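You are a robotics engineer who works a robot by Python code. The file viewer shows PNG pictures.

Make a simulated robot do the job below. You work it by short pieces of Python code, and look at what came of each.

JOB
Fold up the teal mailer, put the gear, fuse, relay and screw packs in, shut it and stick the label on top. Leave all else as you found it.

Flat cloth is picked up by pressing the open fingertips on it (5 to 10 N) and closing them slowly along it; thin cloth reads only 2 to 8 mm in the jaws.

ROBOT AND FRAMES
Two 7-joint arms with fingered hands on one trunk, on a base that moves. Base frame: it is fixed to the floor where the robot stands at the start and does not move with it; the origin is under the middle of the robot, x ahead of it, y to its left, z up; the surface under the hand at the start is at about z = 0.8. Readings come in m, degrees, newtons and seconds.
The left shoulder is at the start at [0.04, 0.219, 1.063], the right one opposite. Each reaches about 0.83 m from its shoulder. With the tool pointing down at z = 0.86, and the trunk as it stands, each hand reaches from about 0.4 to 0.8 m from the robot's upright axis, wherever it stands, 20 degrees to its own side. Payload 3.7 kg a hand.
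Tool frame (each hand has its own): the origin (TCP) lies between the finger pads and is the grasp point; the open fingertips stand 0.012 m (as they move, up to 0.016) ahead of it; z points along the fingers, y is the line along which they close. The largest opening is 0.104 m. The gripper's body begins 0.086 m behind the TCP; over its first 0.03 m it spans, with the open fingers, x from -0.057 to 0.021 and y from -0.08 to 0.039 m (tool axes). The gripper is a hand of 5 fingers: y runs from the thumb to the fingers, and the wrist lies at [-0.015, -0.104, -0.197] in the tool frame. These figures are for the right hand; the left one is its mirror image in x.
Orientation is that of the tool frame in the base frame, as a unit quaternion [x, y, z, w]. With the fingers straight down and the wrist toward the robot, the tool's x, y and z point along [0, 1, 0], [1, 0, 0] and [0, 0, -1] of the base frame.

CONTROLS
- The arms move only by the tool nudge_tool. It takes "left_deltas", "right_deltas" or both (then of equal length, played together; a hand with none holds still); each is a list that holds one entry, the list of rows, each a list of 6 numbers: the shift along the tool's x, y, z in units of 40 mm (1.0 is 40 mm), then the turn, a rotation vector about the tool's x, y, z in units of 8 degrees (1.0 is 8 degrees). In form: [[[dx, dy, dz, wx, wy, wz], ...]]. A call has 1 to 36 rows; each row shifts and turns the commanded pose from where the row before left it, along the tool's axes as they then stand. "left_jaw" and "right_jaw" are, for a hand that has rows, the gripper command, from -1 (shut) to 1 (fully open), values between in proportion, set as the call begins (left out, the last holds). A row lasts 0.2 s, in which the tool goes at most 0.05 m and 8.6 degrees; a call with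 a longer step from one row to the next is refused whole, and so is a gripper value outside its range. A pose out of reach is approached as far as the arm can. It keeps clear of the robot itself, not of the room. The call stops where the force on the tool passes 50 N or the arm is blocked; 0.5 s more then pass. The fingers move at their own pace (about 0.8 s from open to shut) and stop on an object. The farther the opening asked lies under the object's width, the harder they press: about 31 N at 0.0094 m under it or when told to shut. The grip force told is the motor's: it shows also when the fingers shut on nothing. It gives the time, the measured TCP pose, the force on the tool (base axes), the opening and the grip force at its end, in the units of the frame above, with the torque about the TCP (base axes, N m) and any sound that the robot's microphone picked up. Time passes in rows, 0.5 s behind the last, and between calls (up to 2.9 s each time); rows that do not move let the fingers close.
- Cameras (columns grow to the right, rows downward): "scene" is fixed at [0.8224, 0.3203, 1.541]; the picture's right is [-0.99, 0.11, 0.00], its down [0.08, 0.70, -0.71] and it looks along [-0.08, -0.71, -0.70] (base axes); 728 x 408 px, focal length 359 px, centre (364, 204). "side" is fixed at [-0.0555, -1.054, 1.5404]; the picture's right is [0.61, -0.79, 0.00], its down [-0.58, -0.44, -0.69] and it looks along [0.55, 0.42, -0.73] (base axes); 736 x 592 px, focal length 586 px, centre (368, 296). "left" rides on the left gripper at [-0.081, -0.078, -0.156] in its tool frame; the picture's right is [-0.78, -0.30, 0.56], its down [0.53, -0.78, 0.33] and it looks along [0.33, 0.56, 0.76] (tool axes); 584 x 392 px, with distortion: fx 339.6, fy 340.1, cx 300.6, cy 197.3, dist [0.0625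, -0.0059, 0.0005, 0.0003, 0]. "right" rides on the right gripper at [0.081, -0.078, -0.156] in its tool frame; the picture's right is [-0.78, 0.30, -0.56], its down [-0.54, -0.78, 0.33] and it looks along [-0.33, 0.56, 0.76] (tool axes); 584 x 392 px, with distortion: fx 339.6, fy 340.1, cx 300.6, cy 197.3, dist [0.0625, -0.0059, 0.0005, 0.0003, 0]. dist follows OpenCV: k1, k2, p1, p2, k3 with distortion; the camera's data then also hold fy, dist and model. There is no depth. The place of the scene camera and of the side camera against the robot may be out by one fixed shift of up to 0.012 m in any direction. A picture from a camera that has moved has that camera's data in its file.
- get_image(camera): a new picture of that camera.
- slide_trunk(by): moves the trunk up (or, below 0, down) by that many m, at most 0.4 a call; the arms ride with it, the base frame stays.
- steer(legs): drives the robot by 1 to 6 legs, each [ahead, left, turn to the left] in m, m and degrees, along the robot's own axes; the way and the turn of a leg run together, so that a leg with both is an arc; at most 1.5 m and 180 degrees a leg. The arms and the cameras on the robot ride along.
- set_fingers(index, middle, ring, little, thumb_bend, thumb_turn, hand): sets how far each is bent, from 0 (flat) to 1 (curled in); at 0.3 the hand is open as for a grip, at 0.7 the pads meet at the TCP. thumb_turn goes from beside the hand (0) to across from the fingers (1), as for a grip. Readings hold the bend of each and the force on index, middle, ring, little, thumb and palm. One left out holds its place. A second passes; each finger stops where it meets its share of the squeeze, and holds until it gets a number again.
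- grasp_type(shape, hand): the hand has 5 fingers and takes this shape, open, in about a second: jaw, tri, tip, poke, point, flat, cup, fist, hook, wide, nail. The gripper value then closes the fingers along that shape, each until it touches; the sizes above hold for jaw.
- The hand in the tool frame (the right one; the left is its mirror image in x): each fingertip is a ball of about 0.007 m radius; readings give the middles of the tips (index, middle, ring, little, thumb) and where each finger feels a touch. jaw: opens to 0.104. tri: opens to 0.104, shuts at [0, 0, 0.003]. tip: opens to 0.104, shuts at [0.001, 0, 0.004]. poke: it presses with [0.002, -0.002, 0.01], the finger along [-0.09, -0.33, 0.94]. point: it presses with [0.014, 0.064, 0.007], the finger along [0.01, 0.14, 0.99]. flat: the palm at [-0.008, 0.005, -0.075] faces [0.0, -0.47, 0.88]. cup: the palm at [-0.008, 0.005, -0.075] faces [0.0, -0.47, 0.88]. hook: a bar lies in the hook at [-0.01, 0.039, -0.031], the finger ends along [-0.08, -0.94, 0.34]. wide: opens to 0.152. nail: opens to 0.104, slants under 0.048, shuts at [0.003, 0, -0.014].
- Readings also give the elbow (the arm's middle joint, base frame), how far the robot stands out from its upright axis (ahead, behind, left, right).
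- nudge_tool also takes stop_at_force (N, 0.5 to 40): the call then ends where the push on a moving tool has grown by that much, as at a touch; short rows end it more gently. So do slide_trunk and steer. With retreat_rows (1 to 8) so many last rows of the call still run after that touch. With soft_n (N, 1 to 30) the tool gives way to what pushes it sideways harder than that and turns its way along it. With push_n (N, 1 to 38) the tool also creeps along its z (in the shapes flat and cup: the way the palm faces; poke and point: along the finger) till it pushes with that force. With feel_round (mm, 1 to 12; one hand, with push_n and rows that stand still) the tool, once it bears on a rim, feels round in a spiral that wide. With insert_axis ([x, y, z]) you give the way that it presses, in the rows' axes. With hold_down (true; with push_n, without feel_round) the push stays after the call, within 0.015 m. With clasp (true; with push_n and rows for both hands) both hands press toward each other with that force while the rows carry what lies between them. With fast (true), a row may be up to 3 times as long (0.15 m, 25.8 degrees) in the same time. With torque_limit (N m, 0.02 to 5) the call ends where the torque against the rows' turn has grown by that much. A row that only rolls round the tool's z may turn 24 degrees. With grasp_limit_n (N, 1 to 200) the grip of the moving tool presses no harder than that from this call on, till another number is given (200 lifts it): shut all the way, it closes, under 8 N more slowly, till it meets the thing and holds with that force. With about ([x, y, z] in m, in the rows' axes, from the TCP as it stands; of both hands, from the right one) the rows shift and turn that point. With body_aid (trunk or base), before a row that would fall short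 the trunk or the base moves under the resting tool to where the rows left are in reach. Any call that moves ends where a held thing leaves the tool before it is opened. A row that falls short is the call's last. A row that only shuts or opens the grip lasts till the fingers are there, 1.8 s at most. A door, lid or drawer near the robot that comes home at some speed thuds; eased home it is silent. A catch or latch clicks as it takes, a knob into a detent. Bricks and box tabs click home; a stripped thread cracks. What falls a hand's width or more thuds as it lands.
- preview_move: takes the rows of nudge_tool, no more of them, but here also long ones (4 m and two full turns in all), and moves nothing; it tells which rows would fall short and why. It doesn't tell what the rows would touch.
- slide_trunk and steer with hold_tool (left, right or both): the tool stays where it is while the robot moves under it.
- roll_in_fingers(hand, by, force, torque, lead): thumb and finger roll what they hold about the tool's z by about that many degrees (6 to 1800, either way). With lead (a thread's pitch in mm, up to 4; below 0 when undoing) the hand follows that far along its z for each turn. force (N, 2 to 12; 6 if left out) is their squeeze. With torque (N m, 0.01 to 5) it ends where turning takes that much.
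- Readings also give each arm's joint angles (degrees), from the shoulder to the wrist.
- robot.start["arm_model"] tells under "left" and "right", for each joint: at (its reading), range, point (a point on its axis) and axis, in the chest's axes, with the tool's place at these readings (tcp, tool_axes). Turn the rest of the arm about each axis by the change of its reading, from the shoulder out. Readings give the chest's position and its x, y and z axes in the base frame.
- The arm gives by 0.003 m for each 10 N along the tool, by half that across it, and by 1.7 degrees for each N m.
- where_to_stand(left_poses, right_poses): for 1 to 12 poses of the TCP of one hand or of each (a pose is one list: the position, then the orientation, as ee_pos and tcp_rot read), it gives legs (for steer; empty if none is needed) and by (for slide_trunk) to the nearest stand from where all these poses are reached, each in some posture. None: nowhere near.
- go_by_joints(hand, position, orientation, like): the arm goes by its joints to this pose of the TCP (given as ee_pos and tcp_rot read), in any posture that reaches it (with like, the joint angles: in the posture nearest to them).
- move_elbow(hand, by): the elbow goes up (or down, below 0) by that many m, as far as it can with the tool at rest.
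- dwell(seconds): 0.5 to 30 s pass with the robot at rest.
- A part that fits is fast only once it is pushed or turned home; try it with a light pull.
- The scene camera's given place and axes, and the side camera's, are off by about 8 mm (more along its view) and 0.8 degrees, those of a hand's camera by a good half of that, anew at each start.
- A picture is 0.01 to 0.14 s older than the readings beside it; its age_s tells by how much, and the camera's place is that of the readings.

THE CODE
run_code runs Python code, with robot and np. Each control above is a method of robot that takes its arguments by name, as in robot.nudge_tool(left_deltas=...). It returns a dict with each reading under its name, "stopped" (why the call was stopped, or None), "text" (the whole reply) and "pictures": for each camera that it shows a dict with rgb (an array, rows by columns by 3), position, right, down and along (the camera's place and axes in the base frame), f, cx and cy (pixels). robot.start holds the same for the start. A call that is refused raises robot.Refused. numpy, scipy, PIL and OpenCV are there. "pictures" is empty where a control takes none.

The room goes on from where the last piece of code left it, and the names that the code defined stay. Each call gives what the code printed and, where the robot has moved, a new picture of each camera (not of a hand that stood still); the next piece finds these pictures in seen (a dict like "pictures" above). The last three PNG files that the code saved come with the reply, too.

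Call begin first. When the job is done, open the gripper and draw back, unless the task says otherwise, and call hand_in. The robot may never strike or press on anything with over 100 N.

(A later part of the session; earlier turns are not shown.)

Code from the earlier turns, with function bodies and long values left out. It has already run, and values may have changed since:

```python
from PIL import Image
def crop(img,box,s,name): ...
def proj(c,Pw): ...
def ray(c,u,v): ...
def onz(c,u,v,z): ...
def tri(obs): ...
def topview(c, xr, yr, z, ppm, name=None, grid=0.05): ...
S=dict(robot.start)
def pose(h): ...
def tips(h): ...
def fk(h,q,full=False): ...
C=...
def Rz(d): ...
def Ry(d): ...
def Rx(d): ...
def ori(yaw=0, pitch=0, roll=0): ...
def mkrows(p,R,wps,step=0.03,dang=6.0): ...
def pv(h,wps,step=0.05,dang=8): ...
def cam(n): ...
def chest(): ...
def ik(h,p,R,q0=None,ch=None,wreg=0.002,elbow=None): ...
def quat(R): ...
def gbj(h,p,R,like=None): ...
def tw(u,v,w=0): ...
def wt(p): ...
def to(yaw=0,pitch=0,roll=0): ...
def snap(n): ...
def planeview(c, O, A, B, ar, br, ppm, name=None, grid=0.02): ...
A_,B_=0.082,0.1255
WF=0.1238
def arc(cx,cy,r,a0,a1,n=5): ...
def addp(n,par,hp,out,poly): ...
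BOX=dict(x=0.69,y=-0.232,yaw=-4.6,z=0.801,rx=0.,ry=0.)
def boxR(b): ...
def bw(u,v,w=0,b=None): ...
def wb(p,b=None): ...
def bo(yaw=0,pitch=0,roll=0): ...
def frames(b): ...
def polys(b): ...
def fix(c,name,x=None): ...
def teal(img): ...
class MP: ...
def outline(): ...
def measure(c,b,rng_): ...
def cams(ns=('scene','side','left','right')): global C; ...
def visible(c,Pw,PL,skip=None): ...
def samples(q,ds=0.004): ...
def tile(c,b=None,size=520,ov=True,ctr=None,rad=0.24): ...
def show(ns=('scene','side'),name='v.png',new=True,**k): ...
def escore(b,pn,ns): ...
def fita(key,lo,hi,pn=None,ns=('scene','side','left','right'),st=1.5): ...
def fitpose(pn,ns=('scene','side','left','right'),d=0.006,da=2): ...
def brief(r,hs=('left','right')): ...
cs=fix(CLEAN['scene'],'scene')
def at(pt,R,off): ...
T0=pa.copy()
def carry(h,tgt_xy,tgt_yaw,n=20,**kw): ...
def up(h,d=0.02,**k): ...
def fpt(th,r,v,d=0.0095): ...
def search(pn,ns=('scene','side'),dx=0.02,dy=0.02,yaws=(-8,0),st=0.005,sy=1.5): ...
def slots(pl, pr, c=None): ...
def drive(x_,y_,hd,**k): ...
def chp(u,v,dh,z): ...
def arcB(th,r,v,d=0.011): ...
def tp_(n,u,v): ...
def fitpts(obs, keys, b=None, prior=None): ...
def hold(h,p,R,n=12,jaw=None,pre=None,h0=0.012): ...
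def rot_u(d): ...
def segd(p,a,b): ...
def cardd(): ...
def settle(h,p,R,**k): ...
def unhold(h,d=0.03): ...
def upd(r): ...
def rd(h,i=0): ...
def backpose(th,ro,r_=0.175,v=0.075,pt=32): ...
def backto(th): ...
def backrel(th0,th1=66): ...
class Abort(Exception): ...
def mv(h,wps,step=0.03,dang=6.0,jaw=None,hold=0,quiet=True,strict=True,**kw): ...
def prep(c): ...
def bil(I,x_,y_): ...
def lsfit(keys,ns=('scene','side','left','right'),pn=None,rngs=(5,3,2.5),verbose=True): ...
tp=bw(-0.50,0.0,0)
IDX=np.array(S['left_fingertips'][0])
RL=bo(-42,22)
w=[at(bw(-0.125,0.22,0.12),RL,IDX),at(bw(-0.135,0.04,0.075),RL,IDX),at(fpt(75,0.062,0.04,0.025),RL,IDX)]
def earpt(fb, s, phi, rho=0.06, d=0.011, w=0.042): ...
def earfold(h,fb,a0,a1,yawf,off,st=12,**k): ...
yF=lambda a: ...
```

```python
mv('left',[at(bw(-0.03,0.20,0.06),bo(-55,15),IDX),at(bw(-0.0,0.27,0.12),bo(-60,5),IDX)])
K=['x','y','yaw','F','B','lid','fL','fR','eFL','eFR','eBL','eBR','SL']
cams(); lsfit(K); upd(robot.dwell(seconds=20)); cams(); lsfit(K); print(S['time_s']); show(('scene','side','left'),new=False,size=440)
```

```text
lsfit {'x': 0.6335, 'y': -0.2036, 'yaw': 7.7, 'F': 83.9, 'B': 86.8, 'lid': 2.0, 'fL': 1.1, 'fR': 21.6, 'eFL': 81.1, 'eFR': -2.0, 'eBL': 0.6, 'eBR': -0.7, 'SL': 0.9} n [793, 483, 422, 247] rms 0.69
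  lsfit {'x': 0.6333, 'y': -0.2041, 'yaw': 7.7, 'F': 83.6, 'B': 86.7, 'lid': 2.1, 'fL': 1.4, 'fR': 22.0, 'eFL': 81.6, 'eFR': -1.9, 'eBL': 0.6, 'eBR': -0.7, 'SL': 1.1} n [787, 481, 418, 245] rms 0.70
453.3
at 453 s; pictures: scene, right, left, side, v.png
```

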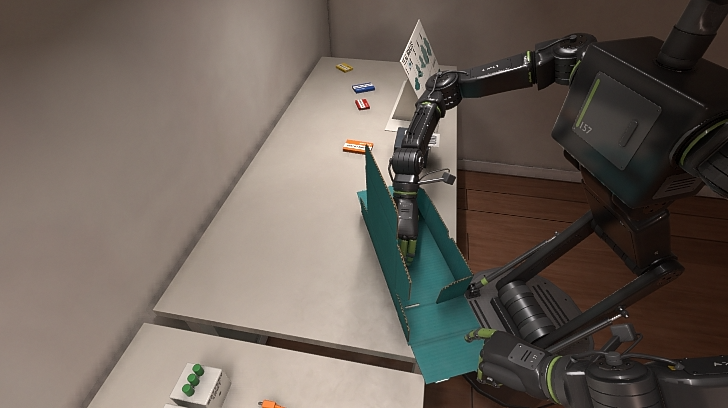

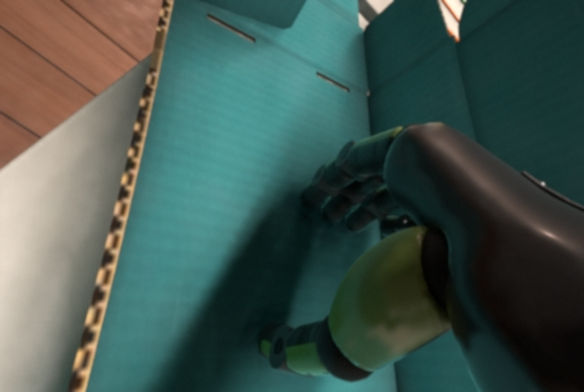

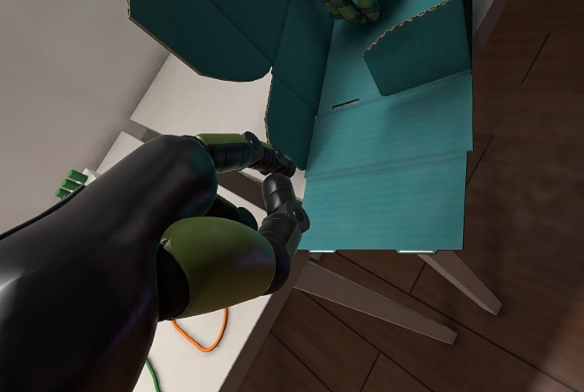

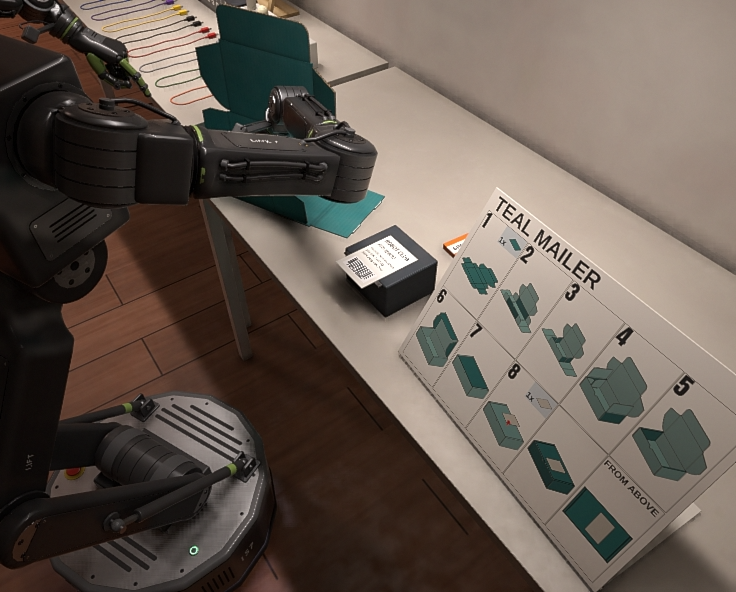

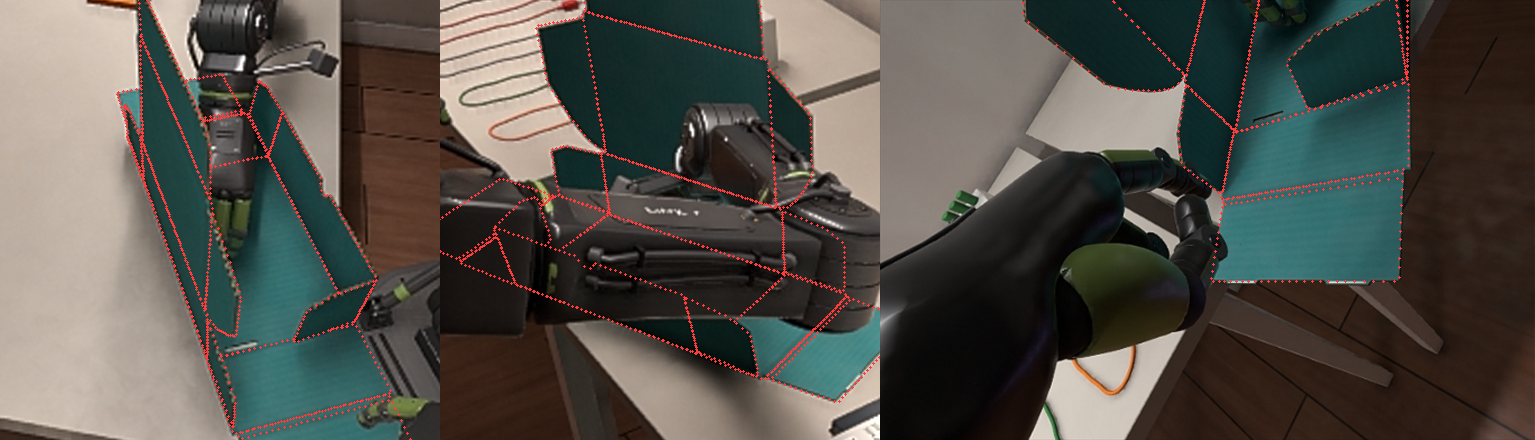

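```python
mv('left',[at(bw(-0.03,0.19,0.05),bo(-55,15),IDX),at(earpt(-1,1,70),bo(-62,15),IDX)])
earfold('left',-1,70,131,yF,IDX); earfold('left',-1,131,70,yF,IDX,st=20)
yB=lambda a: np.interp(a,[0,60,90,130],[72,75,72,70])
w=[at(bw(-0.02,0.22,0.05),bo(-65,15),IDX),at(bw(0.05,0.235,0.05),bo(-70,15),IDX),at(bw(0.104,0.235,0.045),bo(-72,15),IDX),at(bw(0.102,0.186,0.042),bo(-72,15),IDX)]
pv('left',w); mv('left',w,step=0.015); rd('left',0)
earfold('left',1,0,45,yB,IDX); earfold('left',1,45,90,yB,IDX); earfold('left',1,90,130,yB,IDX)
cams(); BOX['eBL']=126; fita('eBL',100,140); lsfit(['x','y','yaw','F','eFL','B','eBL']); 
earfold('left',1,130,70,yB,IDX,st=20)
mv('left',[at(bw(0.02,0.20,0.06),bo(-65,15),IDX),at(bw(-0.02,0.25,0.12),bo(-60,5),IDX)])
cams(); BOX['eBL']=86; fita('eBL',60,105); fita('eFL',60,105); lsfit(K); show(('scene','left','right'),new=False,size=400)
```

```text
l tip [-25.8  91.7  41.1] F [0.05 0.78 0.14] ff [0.7, 0.0, 0.0, 0.0, 0.1, 0.1]  [[-0.0188, 0.0682, 0.0053], -, -, -, -]
    l tip [-26.8 154.7  42. ] F [ 0.34 -0.24  0.02] ff [0.1, 0.0, 0.1, 0.0, 0.1, 0.0] 
every row is in reach
left fingertips at the last pose, as now bent (base frame): [[0.708, -0.006, 0.842], [0.695, 0.078, 0.88], [0.706, 0.089, 0.884], [0.717, 0.094, 0.889], [0.689, 0.026, 0.86]]
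    l tip [102.3 187.4  43. ] F [-0.41 -0.05 -0.1 ] ff [0.0, 0.0, 0.1, 0.0, 0.0, 0.0] 
    l tip [ 47.4 172.6  41.5] F [1.09 0.41 0.02] ff [1.2, 0.0, 0.0, 0.0, 0.0, 0.1]  [[-0.0175, 0.0678, 0.0068], -, -, -, -]
    l tip [ 22.6 134.   42.4] F [0.15 0.58 0.03] ff [0.5, 0.1, 0.1, 0.0, 0.1, 0.0]  [[-0.0182, 0.068, 0.006], -, -, -, -]
    l tip [28.7 94.3 44.6] F [-0.35  0.76  0.22] ff [0.7, 0.0, 0.0, 0.0, 0.0, 0.1]  [[-0.0098, 0.0694, 0.0053], -, -, -, -]
  fit eBL 127 score 74 median 48
  lsfit {'x': 0.6333, 'y': -0.2036, 'yaw': 7.6, 'F': 82.3, 'eFL': 86.5, 'B': 84.1, 'eBL': 125.6} n [638, 441, 286, 239] rms 0.68
    l tip [ 30.1 153.7  41.7] F [-0.2  -0.36 -0.26] ff [0.1, 0.1, 0.1, 0.0, 0.0, 0.0] 
  fit eBL 87.5 score 133 median 67
  fit eFL 88 score 122 median 52
  lsfit {'x': 0.6327, 'y': -0.2032, 'yaw': 7.5, 'F': 84.0, 'B': 76.9, 'lid': 10.6, 'fL': 5.1, 'fR': 22.8, 'eFL': 90.0, 'eFR': -0.8, 'eBL': 87.5, 'eBR': 2.8, 'SL': 2.1} n [930, 441, 407, 211] rms 0.76
at 479 s; pictures: scene, left, side, v.png
```

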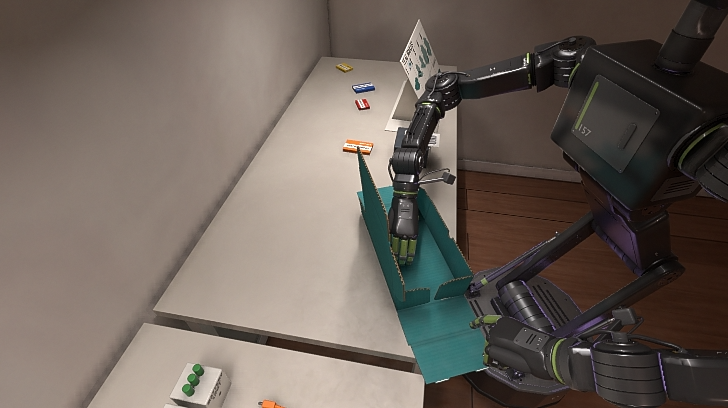

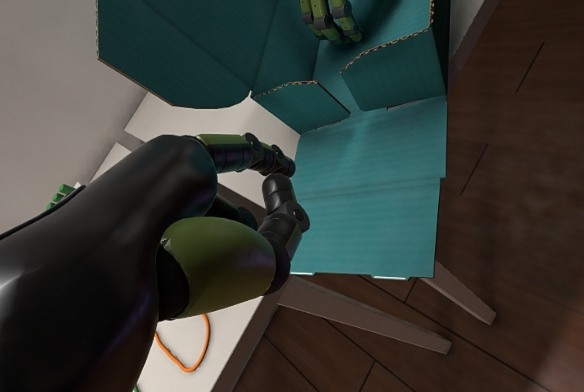

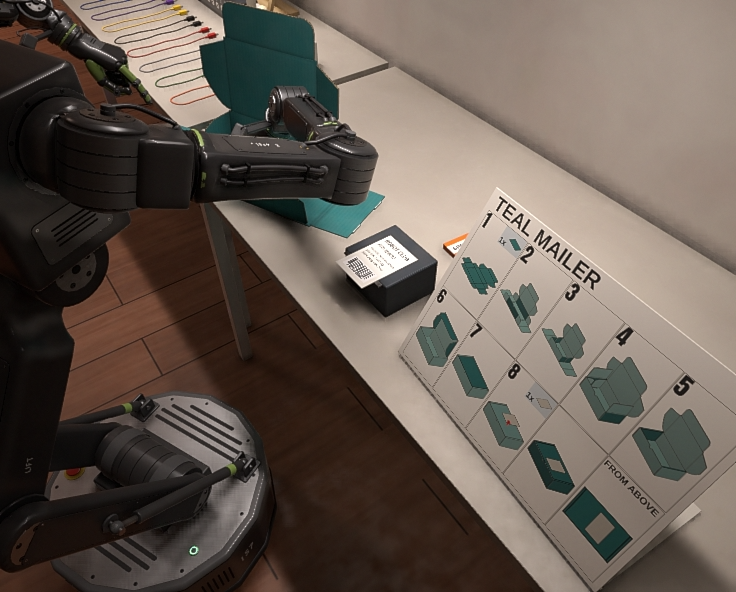

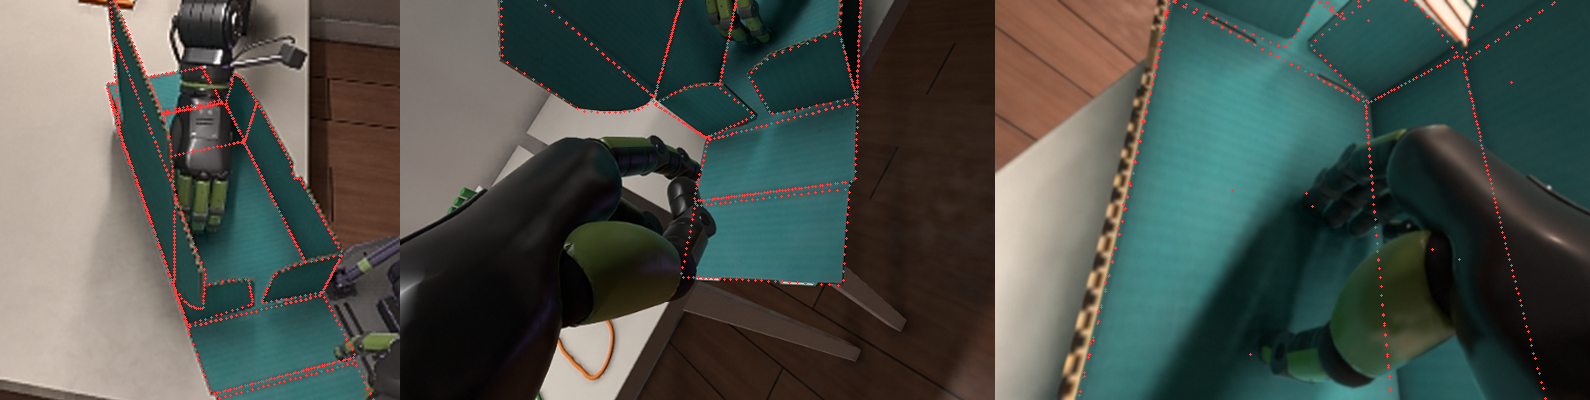

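```python
print(S['right_finger forces'],S['right_wrist_force'])
for b0,l0 in((77,10),(82,2),(80,5),(84,0)):
    BOX.update(B=b0,lid=l0,tuck=0); lsfit(['B','lid','tuck','fL','fR','eBL','eBR'])
Image.fromarray(np.hstack([tile(C['scene'],size=700,ctr=bw(0.06,0,0.13),rad=0.25),tile(C['side'],size=700,ctr=bw(0.08,0,0.17),rad=0.2)])).save('v.png')
```

```text
[0.1, 10.1, 0.0, 0.1, 10.7, 0.0] [-1.1, -1.2, 20.9]
  lsfit {'B': 76.5, 'lid': 11.6, 'tuck': -4.9, 'fL': 4.6, 'fR': 22.1, 'eBL': 86.6, 'eBR': 3.4} n [797, 418, 391, 206] rms 0.74
  lsfit {'B': 76.5, 'lid': 11.6, 'tuck': -5.0, 'fL': 4.6, 'fR': 22.1, 'eBL': 86.8, 'eBR': 3.3} n [795, 420, 391, 205] rms 0.74
  lsfit {'B': 76.5, 'lid': 11.6, 'tuck': -4.9, 'fL': 4.6, 'fR': 22.1, 'eBL': 86.5, 'eBR': 3.2} n [795, 419, 388, 205] rms 0.74
  lsfit {'B': 76.6, 'lid': 11.5, 'tuck': -5.3, 'fL': 4.4, 'fR': 22.0, 'eBL': 87.0, 'eBR': 3.1} n [931, 436, 400, 209] rms 0.74
at 479 s; pictures: v.png
```

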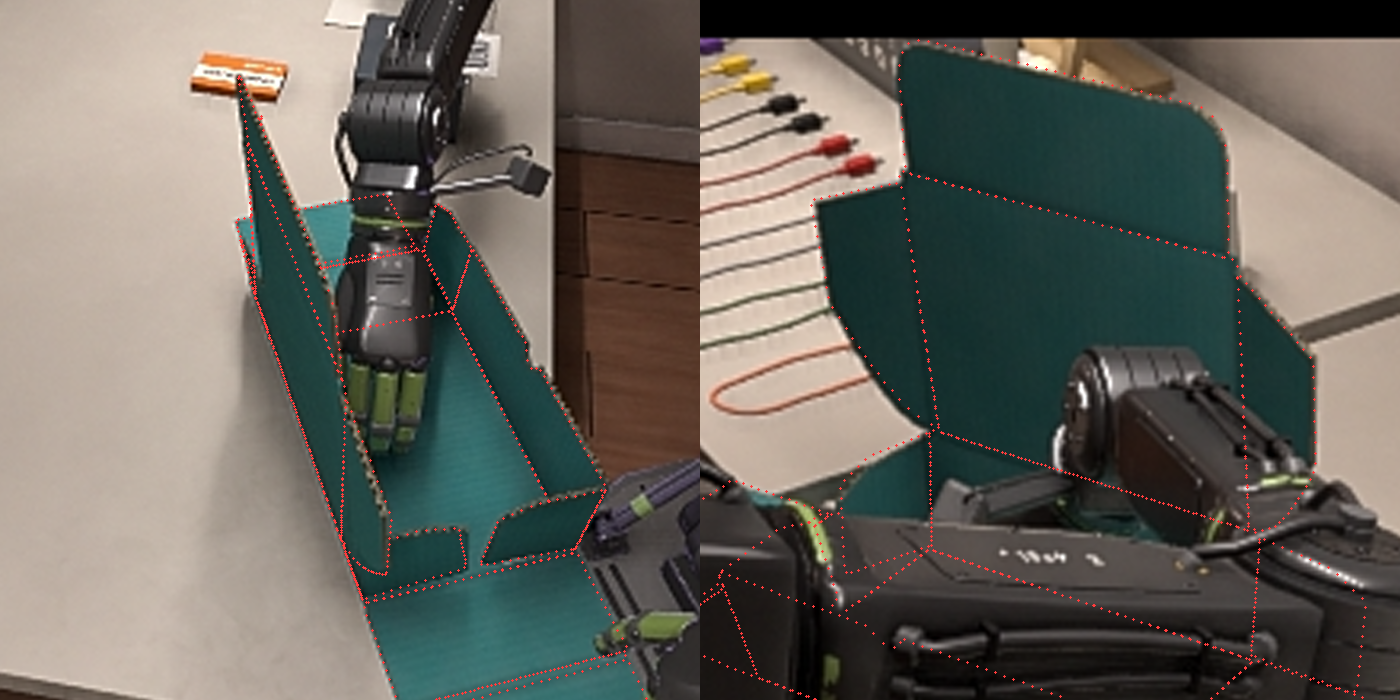

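```python
RL=bo(-42,22)
mv('left',[at(bw(-0.11,0.20,0.11),RL,IDX),at(bw(-0.125,0.10,0.07),RL,IDX),at(fpt(84,0.06,0.09,0.02),RL,IDX)])
mv('left',[at(fpt(93,0.06,0.09,0.011),RL,IDX)],step=0.003,hold=3); rd('left',0)
mv('left',[at(fpt(84,0.06,0.09,0.02),RL,IDX)],step=0.003,hold=1)
mv('left',[at(bw(-0.125,0.17,0.09),RL,IDX),at(bw(-0.06,0.25,0.17),bo(-40,0),IDX)])
cams(); lsfit(K+['tuck']); 
w=[at(bw(0.06,0.25,0.15),bo(-70,20),IDX),at(bw(0.135,0.23,0.14),bo(-80,30),IDX),at(bw(0.13,0.15,0.135),bo(-80,30),IDX),at(bw(0.09,0.15,0.135),bo(-80,30),IDX)]
pv('left',w)
show(('scene','left','right'),new=False,size=400)
```

```text
l tip [-90.2  90.6  60.7] F [-1.04  0.63  0.13] ff [1.5, 0.0, 0.0, 0.1, 0.1, 0.0]  [[-0.0107, 0.0685, 0.0064], -, -, -, -]
  lsfit {'x': 0.632, 'y': -0.204, 'yaw': 7.3, 'F': 88.0, 'B': 75.9, 'lid': 12.2, 'fL': 5.6, 'fR': 22.3, 'eFL': 88.2, 'eFR': 0.5, 'eBL': 86.7, 'eBR': 2.6, 'SL': 1.8, 'tuck': -5.0} n [790, 414, 422, 217] rms 0.77
left hand would fall short: row 7 (row 7: the arm is stretched; short by 0.034 m and 5.0 degrees; another posture of the arm reaches the last pose; with body_aid the robot looks for a place from which the rows are in reach)
left fingertips at the last pose, as now bent (base frame): [[0.702, -0.046, 0.934], [0.699, 0.046, 0.95], [0.712, 0.056, 0.953], [0.723, 0.06, 0.957], [0.687, -0.008, 0.942]]
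at 491 s; pictures: scene, left, side, v.png
```

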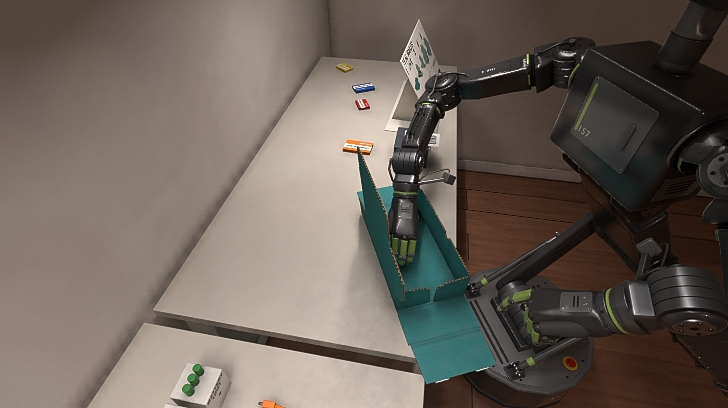

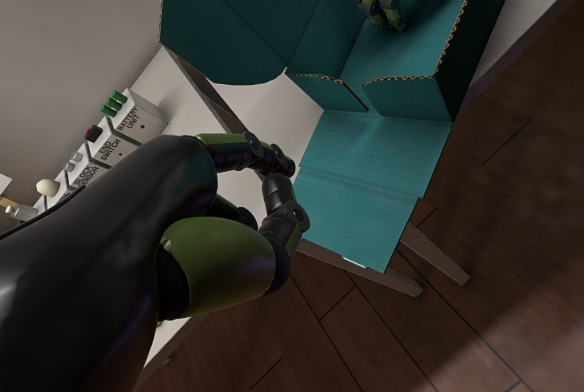

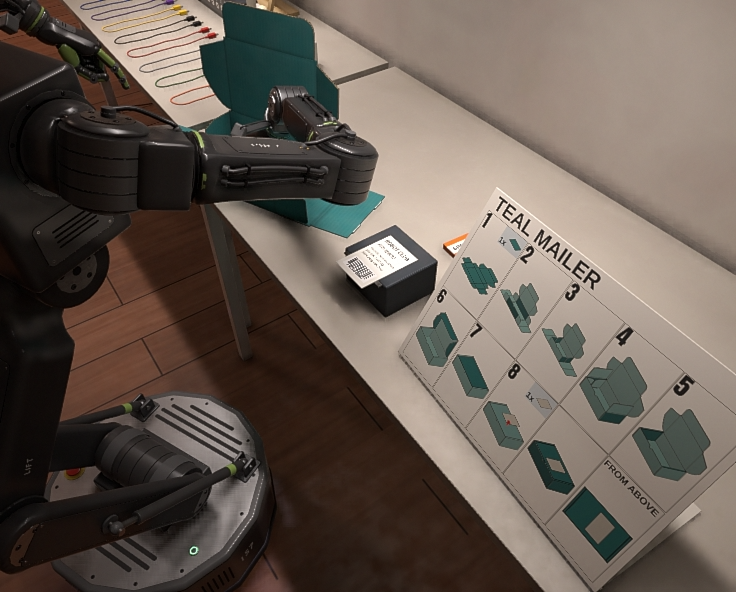

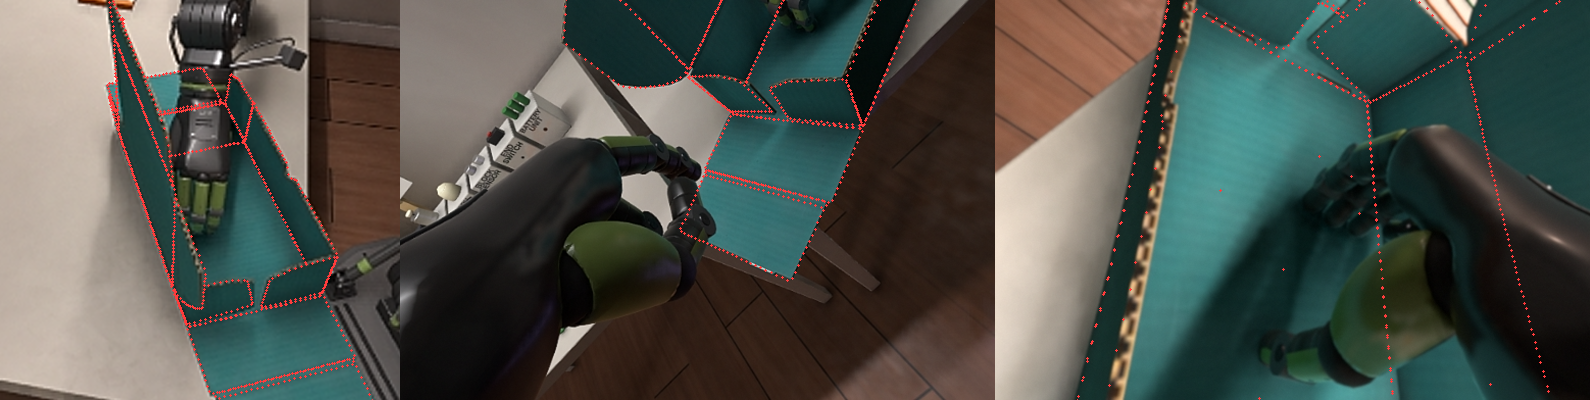

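```python
unhold('right',0.10)
mv('right',[(bw(-0.02,-0.10,0.16),bo(55)),(bw(-0.05,-0.27,0.17),bo(45))])
upd(robot.grasp_type(shape='point',hand='right')); upd(robot.grasp_type(shape='jaw',hand='left'))
mv('left',[(bw(-0.06,0.22,0.17),bo(-50)),(bw(0.0,0.025,0.12),bo(-70))],jaw=0.3)
hold('left',bw(0.0,0.025,0.015),bo(-70),n=18)
IDR=np.array(S['right_fingertips'][0]); cams(); lsfit(K); print(cardd())
mv('right',[at(bw(-0.125,-0.19,0.11),bo(42,15),IDR),at(earpt(-1,-1,0,d=0.025,w=0.036),bo(38,15),IDR)]); print(cardd())
earfold('right',-1,0,60,yF,IDR,w=0.036); earfold('right',-1,60,130,yF,IDR,w=0.036); earfold('right',-1,130,70,yF,IDR,st=20,w=0.036)
w=[at(bw(-0.02,-0.22,0.05),bo(65,15),IDR),at(bw(0.05,-0.235,0.05),bo(70,15),IDR),at(bw(0.112,-0.235,0.04),bo(72,15),IDR),at(bw(0.110,-0.186,0.036),bo(72,15),IDR)]
mv('right',w[:2],step=0.015); pv('right',w[2:]); print(cardd())
cams(); BOX['eFR']=88; fita('eFR',65,105); lsfit(K); show(('scene','left','right'),new=False,size=400)
```

```text
>> left_still pressing with: 18
  >> left_touch: [[-0.0091, 0.0443, 0.0116], [0.0078, 0.0399, 0.0109], -, -, [-0.0058, -0.0486, 0.0106]]
   L box mm [-0.5 23.2 13.9] F [-1.7  0.3 15.8] w 0.0696 ff [1.8, 6.4, 0.0, 0.0, 11.5, 0.0] q [  37   14  -37   86 -127   76  147]
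  lsfit {'x': 0.6324, 'y': -0.2017, 'yaw': 7.7, 'F': 88.2, 'B': 76.2, 'lid': 11.8, 'fL': 3.5, 'fR': 23.0, 'eFL': 89.7, 'eFR': -0.7, 'eBL': 85.9, 'eBR': 4.7, 'SL': 2.5} n [781, 351, 241, 378] rms 0.70
0.251
0.284
    r tip [ -35.5 -161.9   38.4] F [-0.82 -0.7   0.3 ] ff [0.9, 0.1, 0.0, 0.0, 0.1, 0.0]  [[0.0098, 0.0685, 0.0055], -, -, -, -]
    r tip [-27.7 -94.3  34.3] F [ 0.27 -1.1  -0.02] ff [0.6, 0.0, 0.0, 0.1, 0.1, 0.0]  [[0.0176, 0.067, 0.006], -, -, -, -]
    r tip [ -28.7 -153.4   35.9] F [-0.04  0.28 -0.26] ff [0.0, 0.0, 0.0, 0.0, 0.0, 0.0] 
every row is in reach
right fingertips at the last pose, as now bent (base frame): [[0.765, -0.373, 0.837], [0.775, -0.458, 0.874], [0.788, -0.464, 0.879], [0.8, -0.468, 0.883], [0.756, -0.409, 0.855]]
0.188
  fit eFR 82 score 99 median 71
  lsfit {'x': 0.6328, 'y': -0.202, 'yaw': 7.4, 'F': 84.4, 'B': 76.3, 'lid': 11.8, 'fL': 4.1, 'fR': 21.4, 'eFL': 91.3, 'eFR': 85.9, 'eBL': 85.2, 'eBR': 3.6, 'SL': 2.6} n [780, 585, 263, 206] rms 0.73
at 523 s; pictures: scene, right, left, side, v.png
```

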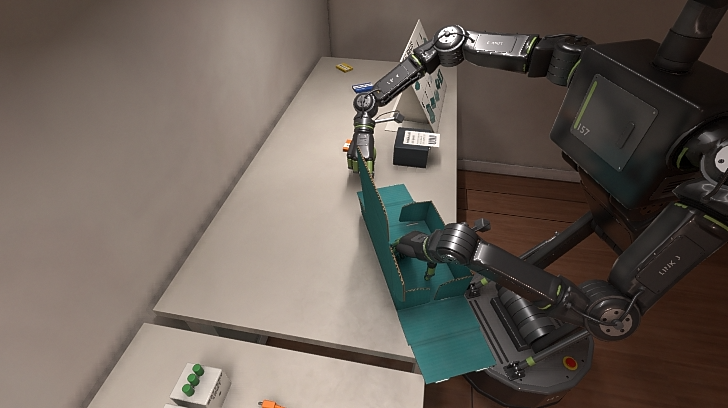

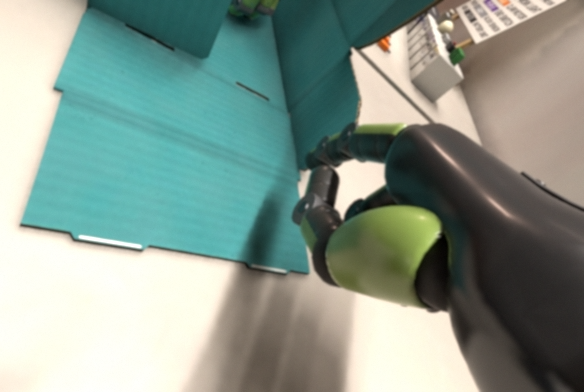

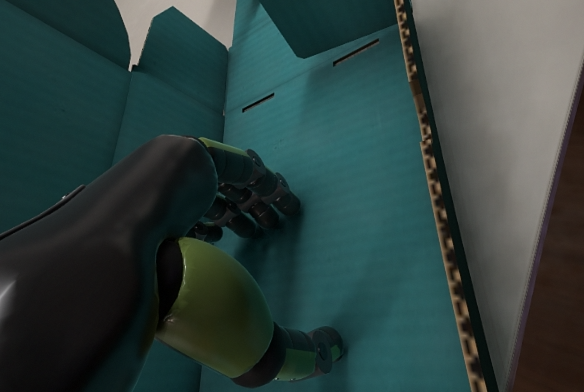

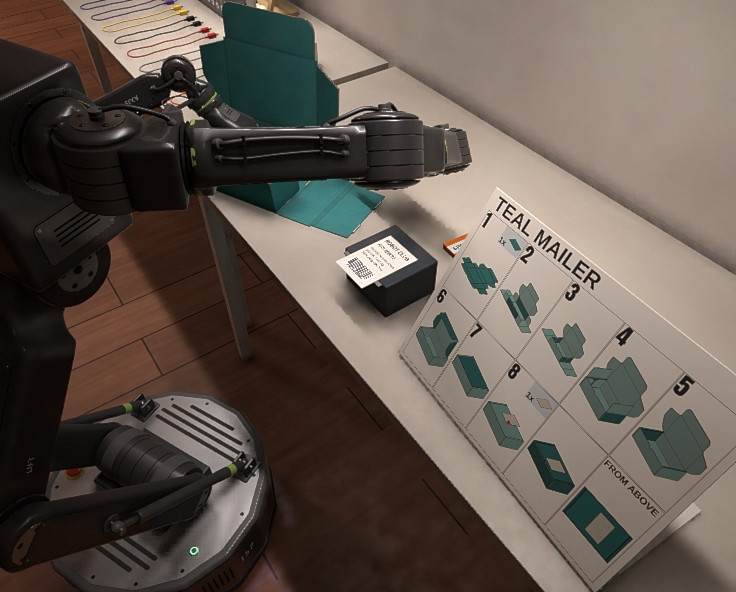

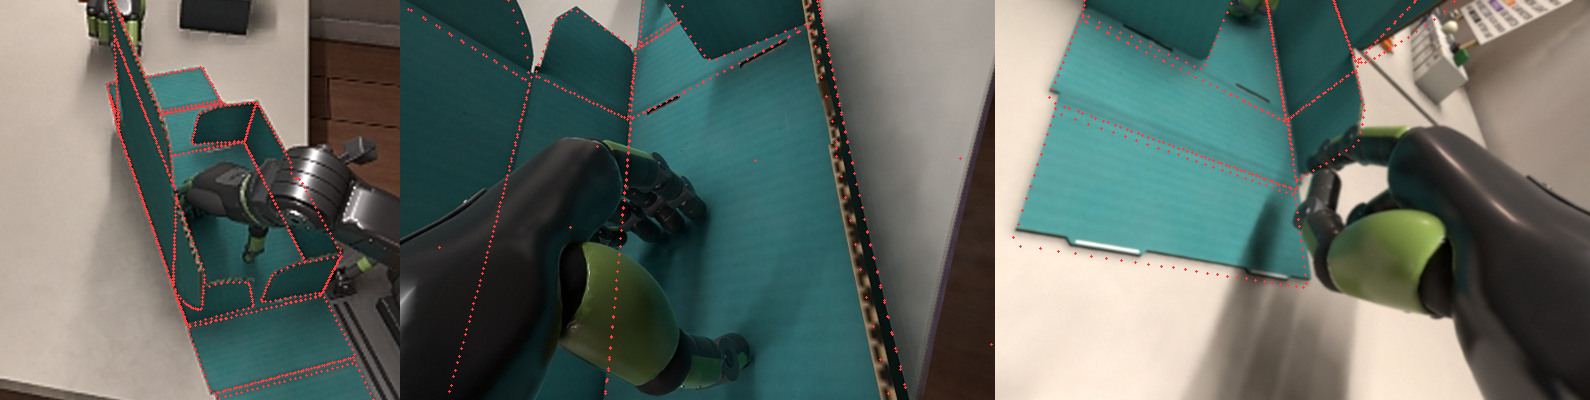

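```python
mv('right',w[2:],step=0.015); rd('right',0)
earfold('right',1,0,60,yB,IDR,w=0.034); earfold('right',1,60,131,yB,IDR,w=0.034); earfold('right',1,131,70,yB,IDR,st=20,w=0.034)
mv('right',[at(bw(0.02,-0.20,0.05),bo(65,15),IDR),at(bw(-0.0,-0.25,0.12),bo(55,5),IDR)]); print(cardd())
cams(); BOX['eBR']=86; fita('eBR',60,105); lsfit(K); show(('scene','left','right'),new=False,size=400)
```

```text
r tip [ 110.8 -185.5   37.1] F [ 0.59 -0.08 -0.5 ] ff [0.0, 0.0, 0.1, 0.0, 0.1, 0.1] 
    r tip [  34.9 -165.6   32.9] F [ 0.55 -0.71 -0.11] ff [0.7, 0.1, 0.0, 0.0, 0.0, 0.0]  [[0.0195, 0.068, 0.0053], -, -, -, -]
    r tip [ 31.5 -92.7  33.6] F [-0.6  -0.33  0.66] ff [0.9, 0.1, 0.0, 0.0, 0.0, 0.0]  [[0.0111, 0.067, 0.0047], -, -, -, -]
    r tip [  29.4 -153.    35.6] F [-0.21 -0.13 -0.24] ff [0.0, 0.0, 0.0, 0.0, 0.0, 0.0] 
0.267
  fit eBR 96.5 score 58 median 40
  lsfit {'x': 0.6327, 'y': -0.201, 'yaw': 7.6, 'F': 83.4, 'B': 76.7, 'lid': 12.8, 'fL': 1.7, 'fR': 24.0, 'eFL': 92.6, 'eFR': 85.5, 'eBL': 85.6, 'eBR': 94.0, 'SL': 3.0} n [774, 531, 243, 299] rms 0.72
at 538 s; pictures: scene, right, side, v.png
```

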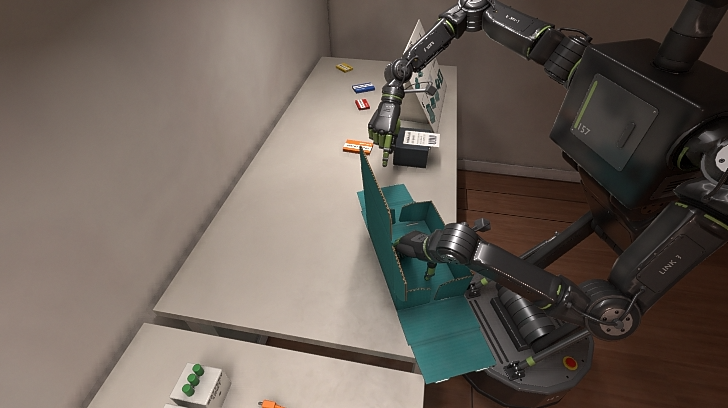

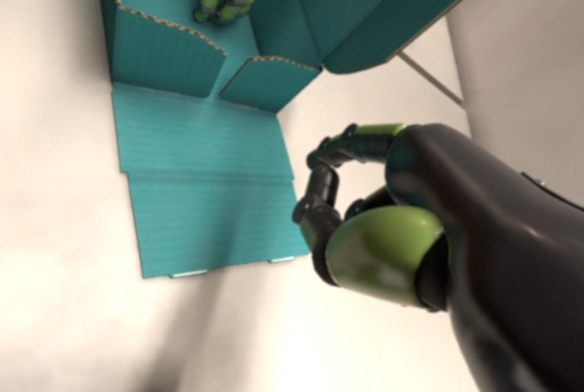

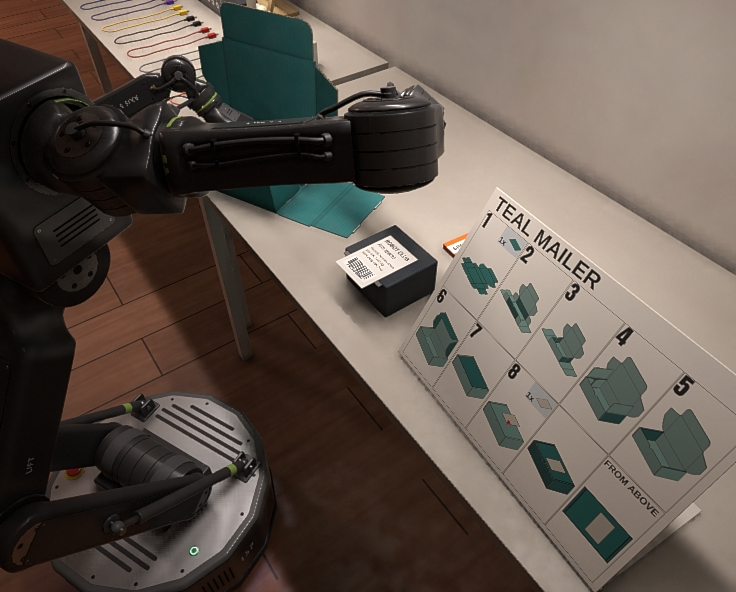

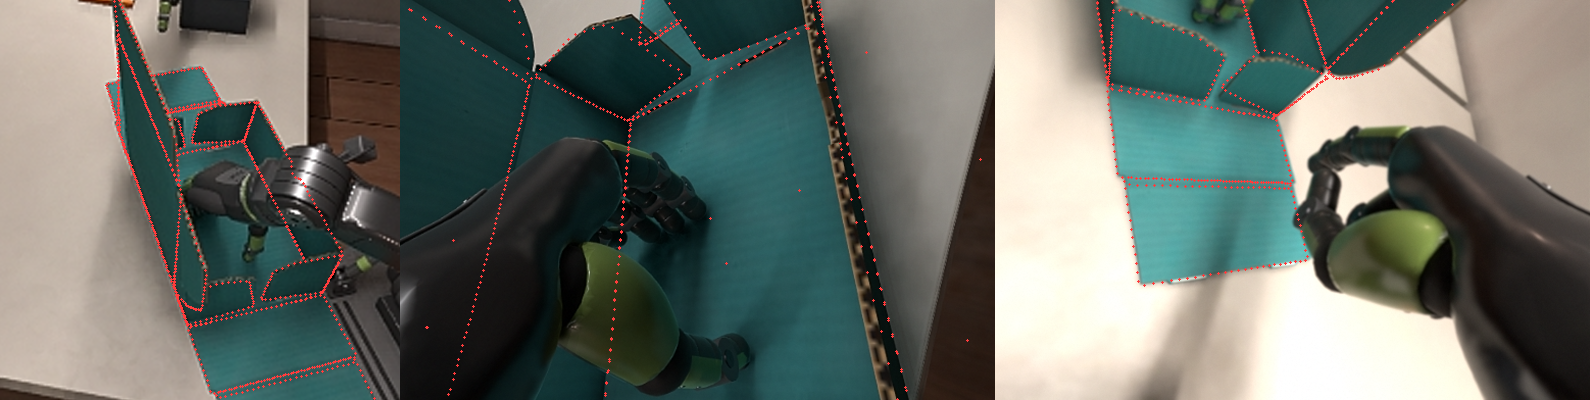

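```python
unhold('left',0.11)
mv('left',[(bw(-0.03,0.12,0.19),bo(-55)),(bw(-0.06,0.33,0.28),bo(-45,5))]); p,R=pose('left')
q,e,a,el=ik('left',p,R,[80,70,-55,110,105,-70,-10],elbow=0.0,wreg=0.0005); print(S['left_joint angles'],q,e)
if S['left_joint angles'][5]>0: gbj('left',p,R,q)
upd(robot.grasp_type(shape='point',hand='left')); upd(robot.grasp_type(shape='jaw',hand='right'))
mv('right',[(bw(-0.03,-0.20,0.17),bo(55)),(bw(0.0,-0.052,0.125),bo(72))],jaw=0.25)
hold('right',bw(0.0,-0.052,0.015),bo(72),n=18); print(np.round(wb(tips('right'))*1000),cardd())
IDX=np.array(S['left_fingertips'][0]); RL=bo(-42,22)
mv('left',[at(bw(-0.10,0.24,0.13),RL,IDX),at(bw(-0.13,0.15,0.08),RL,IDX),at(fpt(84,0.06,0.09,0.02),RL,IDX)])
mv('left',[at(fpt(94,0.06,0.09,0.011),RL,IDX)],step=0.003,hold=3); rd('left',0)
mv('left',[at(fpt(84,0.06,0.09,0.02),RL,IDX)],step=0.003,hold=1)
mv('left',[at(bw(-0.125,0.17,0.08),RL,IDX),at(bw(-0.06,0.30,0.10),bo(-65,15),IDX)])
cams(); BOX['F']=88; lsfit(K); show(('scene','left','right'),new=False,size=400)
```

```text
[39.9, 57.4, 0.2, 106.6, -91.8, 97.5, 163.9] [ 81.9171  81.5202 -63.1768 106.8002 108.2501 -68.5888 -19.4078] 1.105790342190253e-07
   L box mm [-58.9 332.  278.1] F [-1.3 -0.4  0.4] w 0.0664 ff [0.0, 0.0, 0.0, 0.1, 0.0, 0.1] q [ 75  82 -56 107 108 -69 -20]
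  >> right_still pressing with: 18
  >> right_touch: [-, [-0.0086, 0.0388, 0.0122], -, -, [0.0039, -0.0474, 0.0107]]
   R box mm [  0.5 -50.1  14.6] F [-2.4 -1.3 16.1] w 0.0662 ff [0.1, 11.4, 0.0, 0.0, 8.4, 0.0] q [  89   28 -121   85  -65   24  147]
[[  7. -10.  11.]
 [ 23. -17.  10.]
 [ 39. -20.  15.]
 [ 54. -24.  26.]
 [-13. -90.  11.]] 0.249
    l tip [-89.4  89.   62.5] F [-0.83  0.12 -0.13] ff [0.9, 0.0, 0.0, 0.1, 0.0, 0.0]  [[-0.0094, 0.0695, 0.0046], -, -, -, -]
  lsfit {'x': 0.6324, 'y': -0.2034, 'yaw': 7.6, 'F': 89.6, 'B': 76.1, 'lid': 13.4, 'fL': 6.1, 'fR': 25.3, 'eFL': 89.1, 'eFR': 86.4, 'eBL': 83.8, 'eBR': 90.6, 'SL': 1.6} n [741, 629, 450, 205] rms 0.75
at 573 s; pictures: scene, right, left, side, v.png
```

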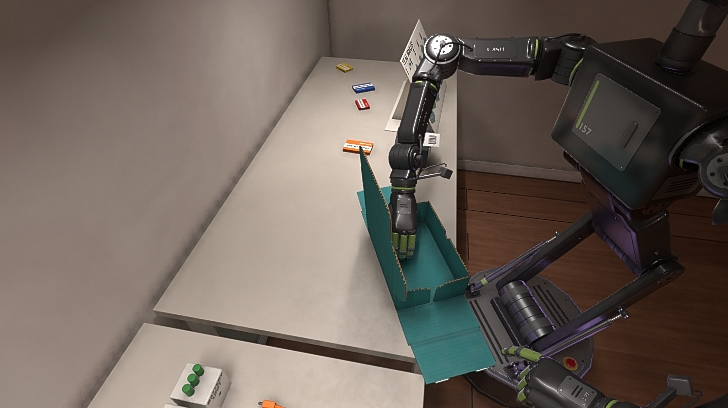

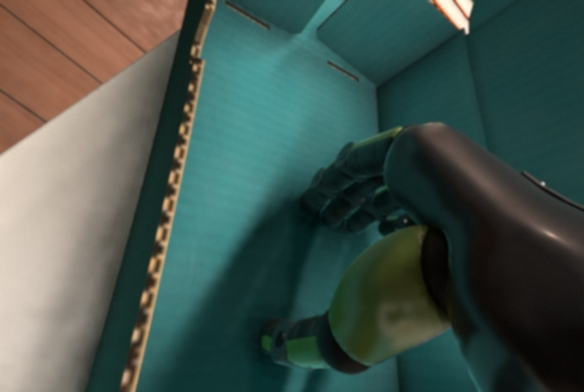

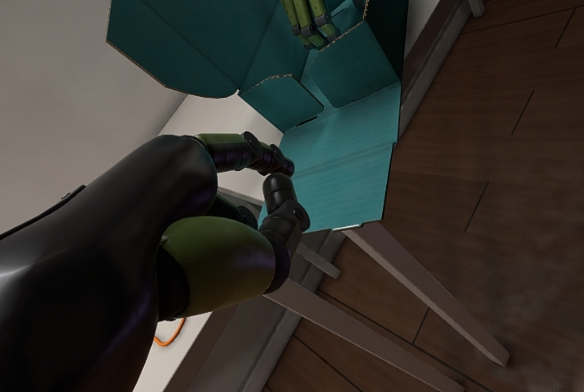

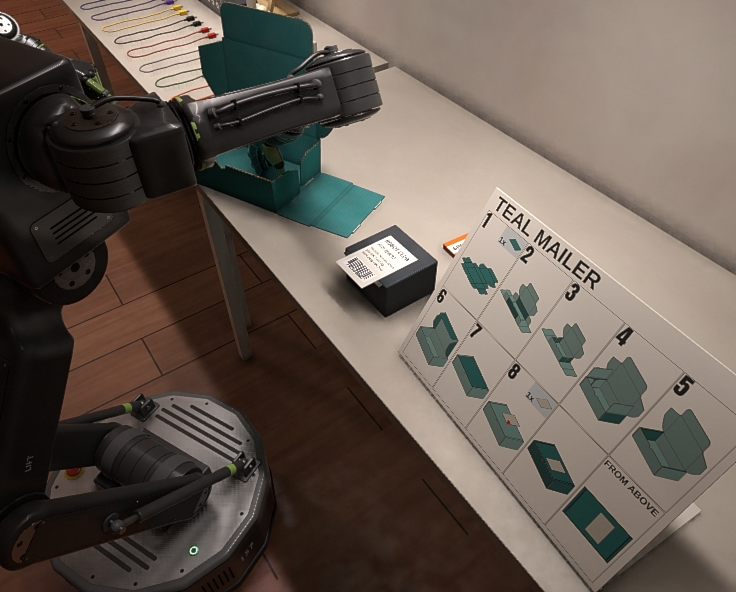

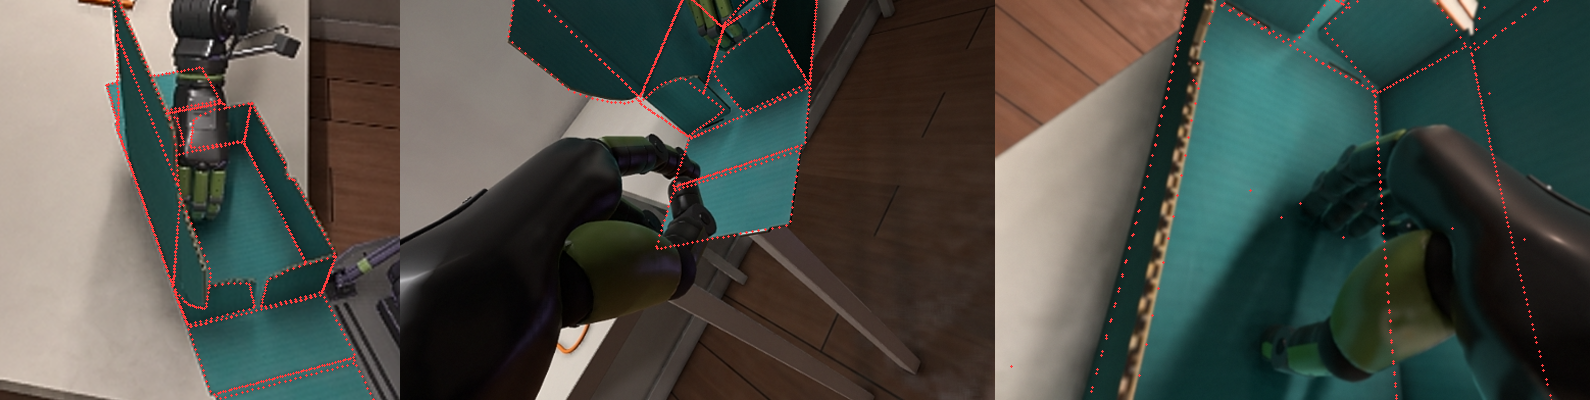

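```python
print('neighbour corner',np.round(wb(onz(cs,424.5,376,0.8)),3),np.round(wb(onz(cs,422,407,0.8)),3),'table corner',np.round(wb(T0),3))
def sidept(s,al,r,u=0.0,d=0.011):
    t=np.radians(al); return bw(u,s*(B_+r*np.cos(t)+d*np.sin(t)),0.001+r*np.sin(t)-d*np.cos(t))
RL=bo(-62,42)
w=[at(bw(-0.07,0.325,0.04),bo(-62,30),IDX),at(bw(-0.068,0.318,-0.018),RL,IDX),at(bw(-0.048,0.270,-0.018),RL,IDX)]
pv('left',w); mv('left',w,step=0.012,stop_at_force=4,quiet=False)
for al,u,yw,pt in((8,-0.045,-62,42),(20,-0.035,-66,40),(38,-0.02,-72,35),(55,-0.01,-78,30)):
    mv('left',[at(sidept(1,al,0.143,u),bo(yw,pt),IDX)],step=0.008,hold=2); rd('left',0)
cams(); BOX['SL']=52; fita('SL',35,65,['SL','IL']); lsfit(['x','y','yaw','F','B','SL','IL','eFL','eBL']); show(('scene','left','right'),new=False,size=400)
```

```text
neighbour corner [0.073 0.272 0.   ] [0.098 0.323 0.   ] table corner [0.003 0.267 0.   ]
every row is in reach
left fingertips at the last pose, as now bent (base frame): [[0.551, 0.06, 0.782], [0.517, 0.147, 0.778], [0.526, 0.16, 0.78], [0.534, 0.17, 0.784], [0.522, 0.091, 0.781]]
  >> right_still pressing with: 18
  >> right_touch: [[0.0097, 0.0396, 0.0117], [-0.009, 0.0367, 0.0116], -, -, [0.0041, -0.0448, 0.012]]
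   L box mm [-57.7 317.4 -59.2] F [-0.4 -0.1 -0.2] w 0.0002 ff [0.3, 0.0, 0.0, 0.0, 0.1, 0.1] q [  11   31    9   55  109  -84 -105]
   err mm [-0.7  0.2  0.5] deg 0.4
    l tip [-43.3 270.   11.2] F [ 0.18  0.28 -0.52] ff [0.6, 0.0, 0.1, 0.0, 0.1, 0.0]  [[-0.0147, 0.0638, -0.031], -, -, -, -]
    l tip [-36.4 265.   39.1] F [-0.29  0.21 -0.49] ff [0.8, 0.0, 0.0, 0.0, 0.0, 0.0]  [[-0.0146, 0.064, -0.0274], -, -, -, -]
    l tip [-18.4 245.2  79.3] F [-0.06  0.72 -0.92] ff [0.8, 0.0, 0.0, 0.1, 0.0, 0.0]  [[-0.0148, 0.0664, -0.0174], -, -, -, -]
    l tip [ -8.1 215.1 112.2] F [-0.25  1.17 -0.55] ff [0.8, 0.0, 0.0, 0.0, 0.0, 0.1]  [[-0.0146, 0.0699, 0.0006], -, -, -, -]
  fit SL 51 score 160 median 120
  lsfit {'x': 0.6324, 'y': -0.2033, 'yaw': 7.5, 'F': 89.6, 'B': 76.2, 'SL': 56.7, 'IL': -9.7, 'eFL': 89.2, 'eBL': 84.8} n [761, 639, 564, 204] rms 0.75
at 589 s; pictures: scene, left, side, v.png
```

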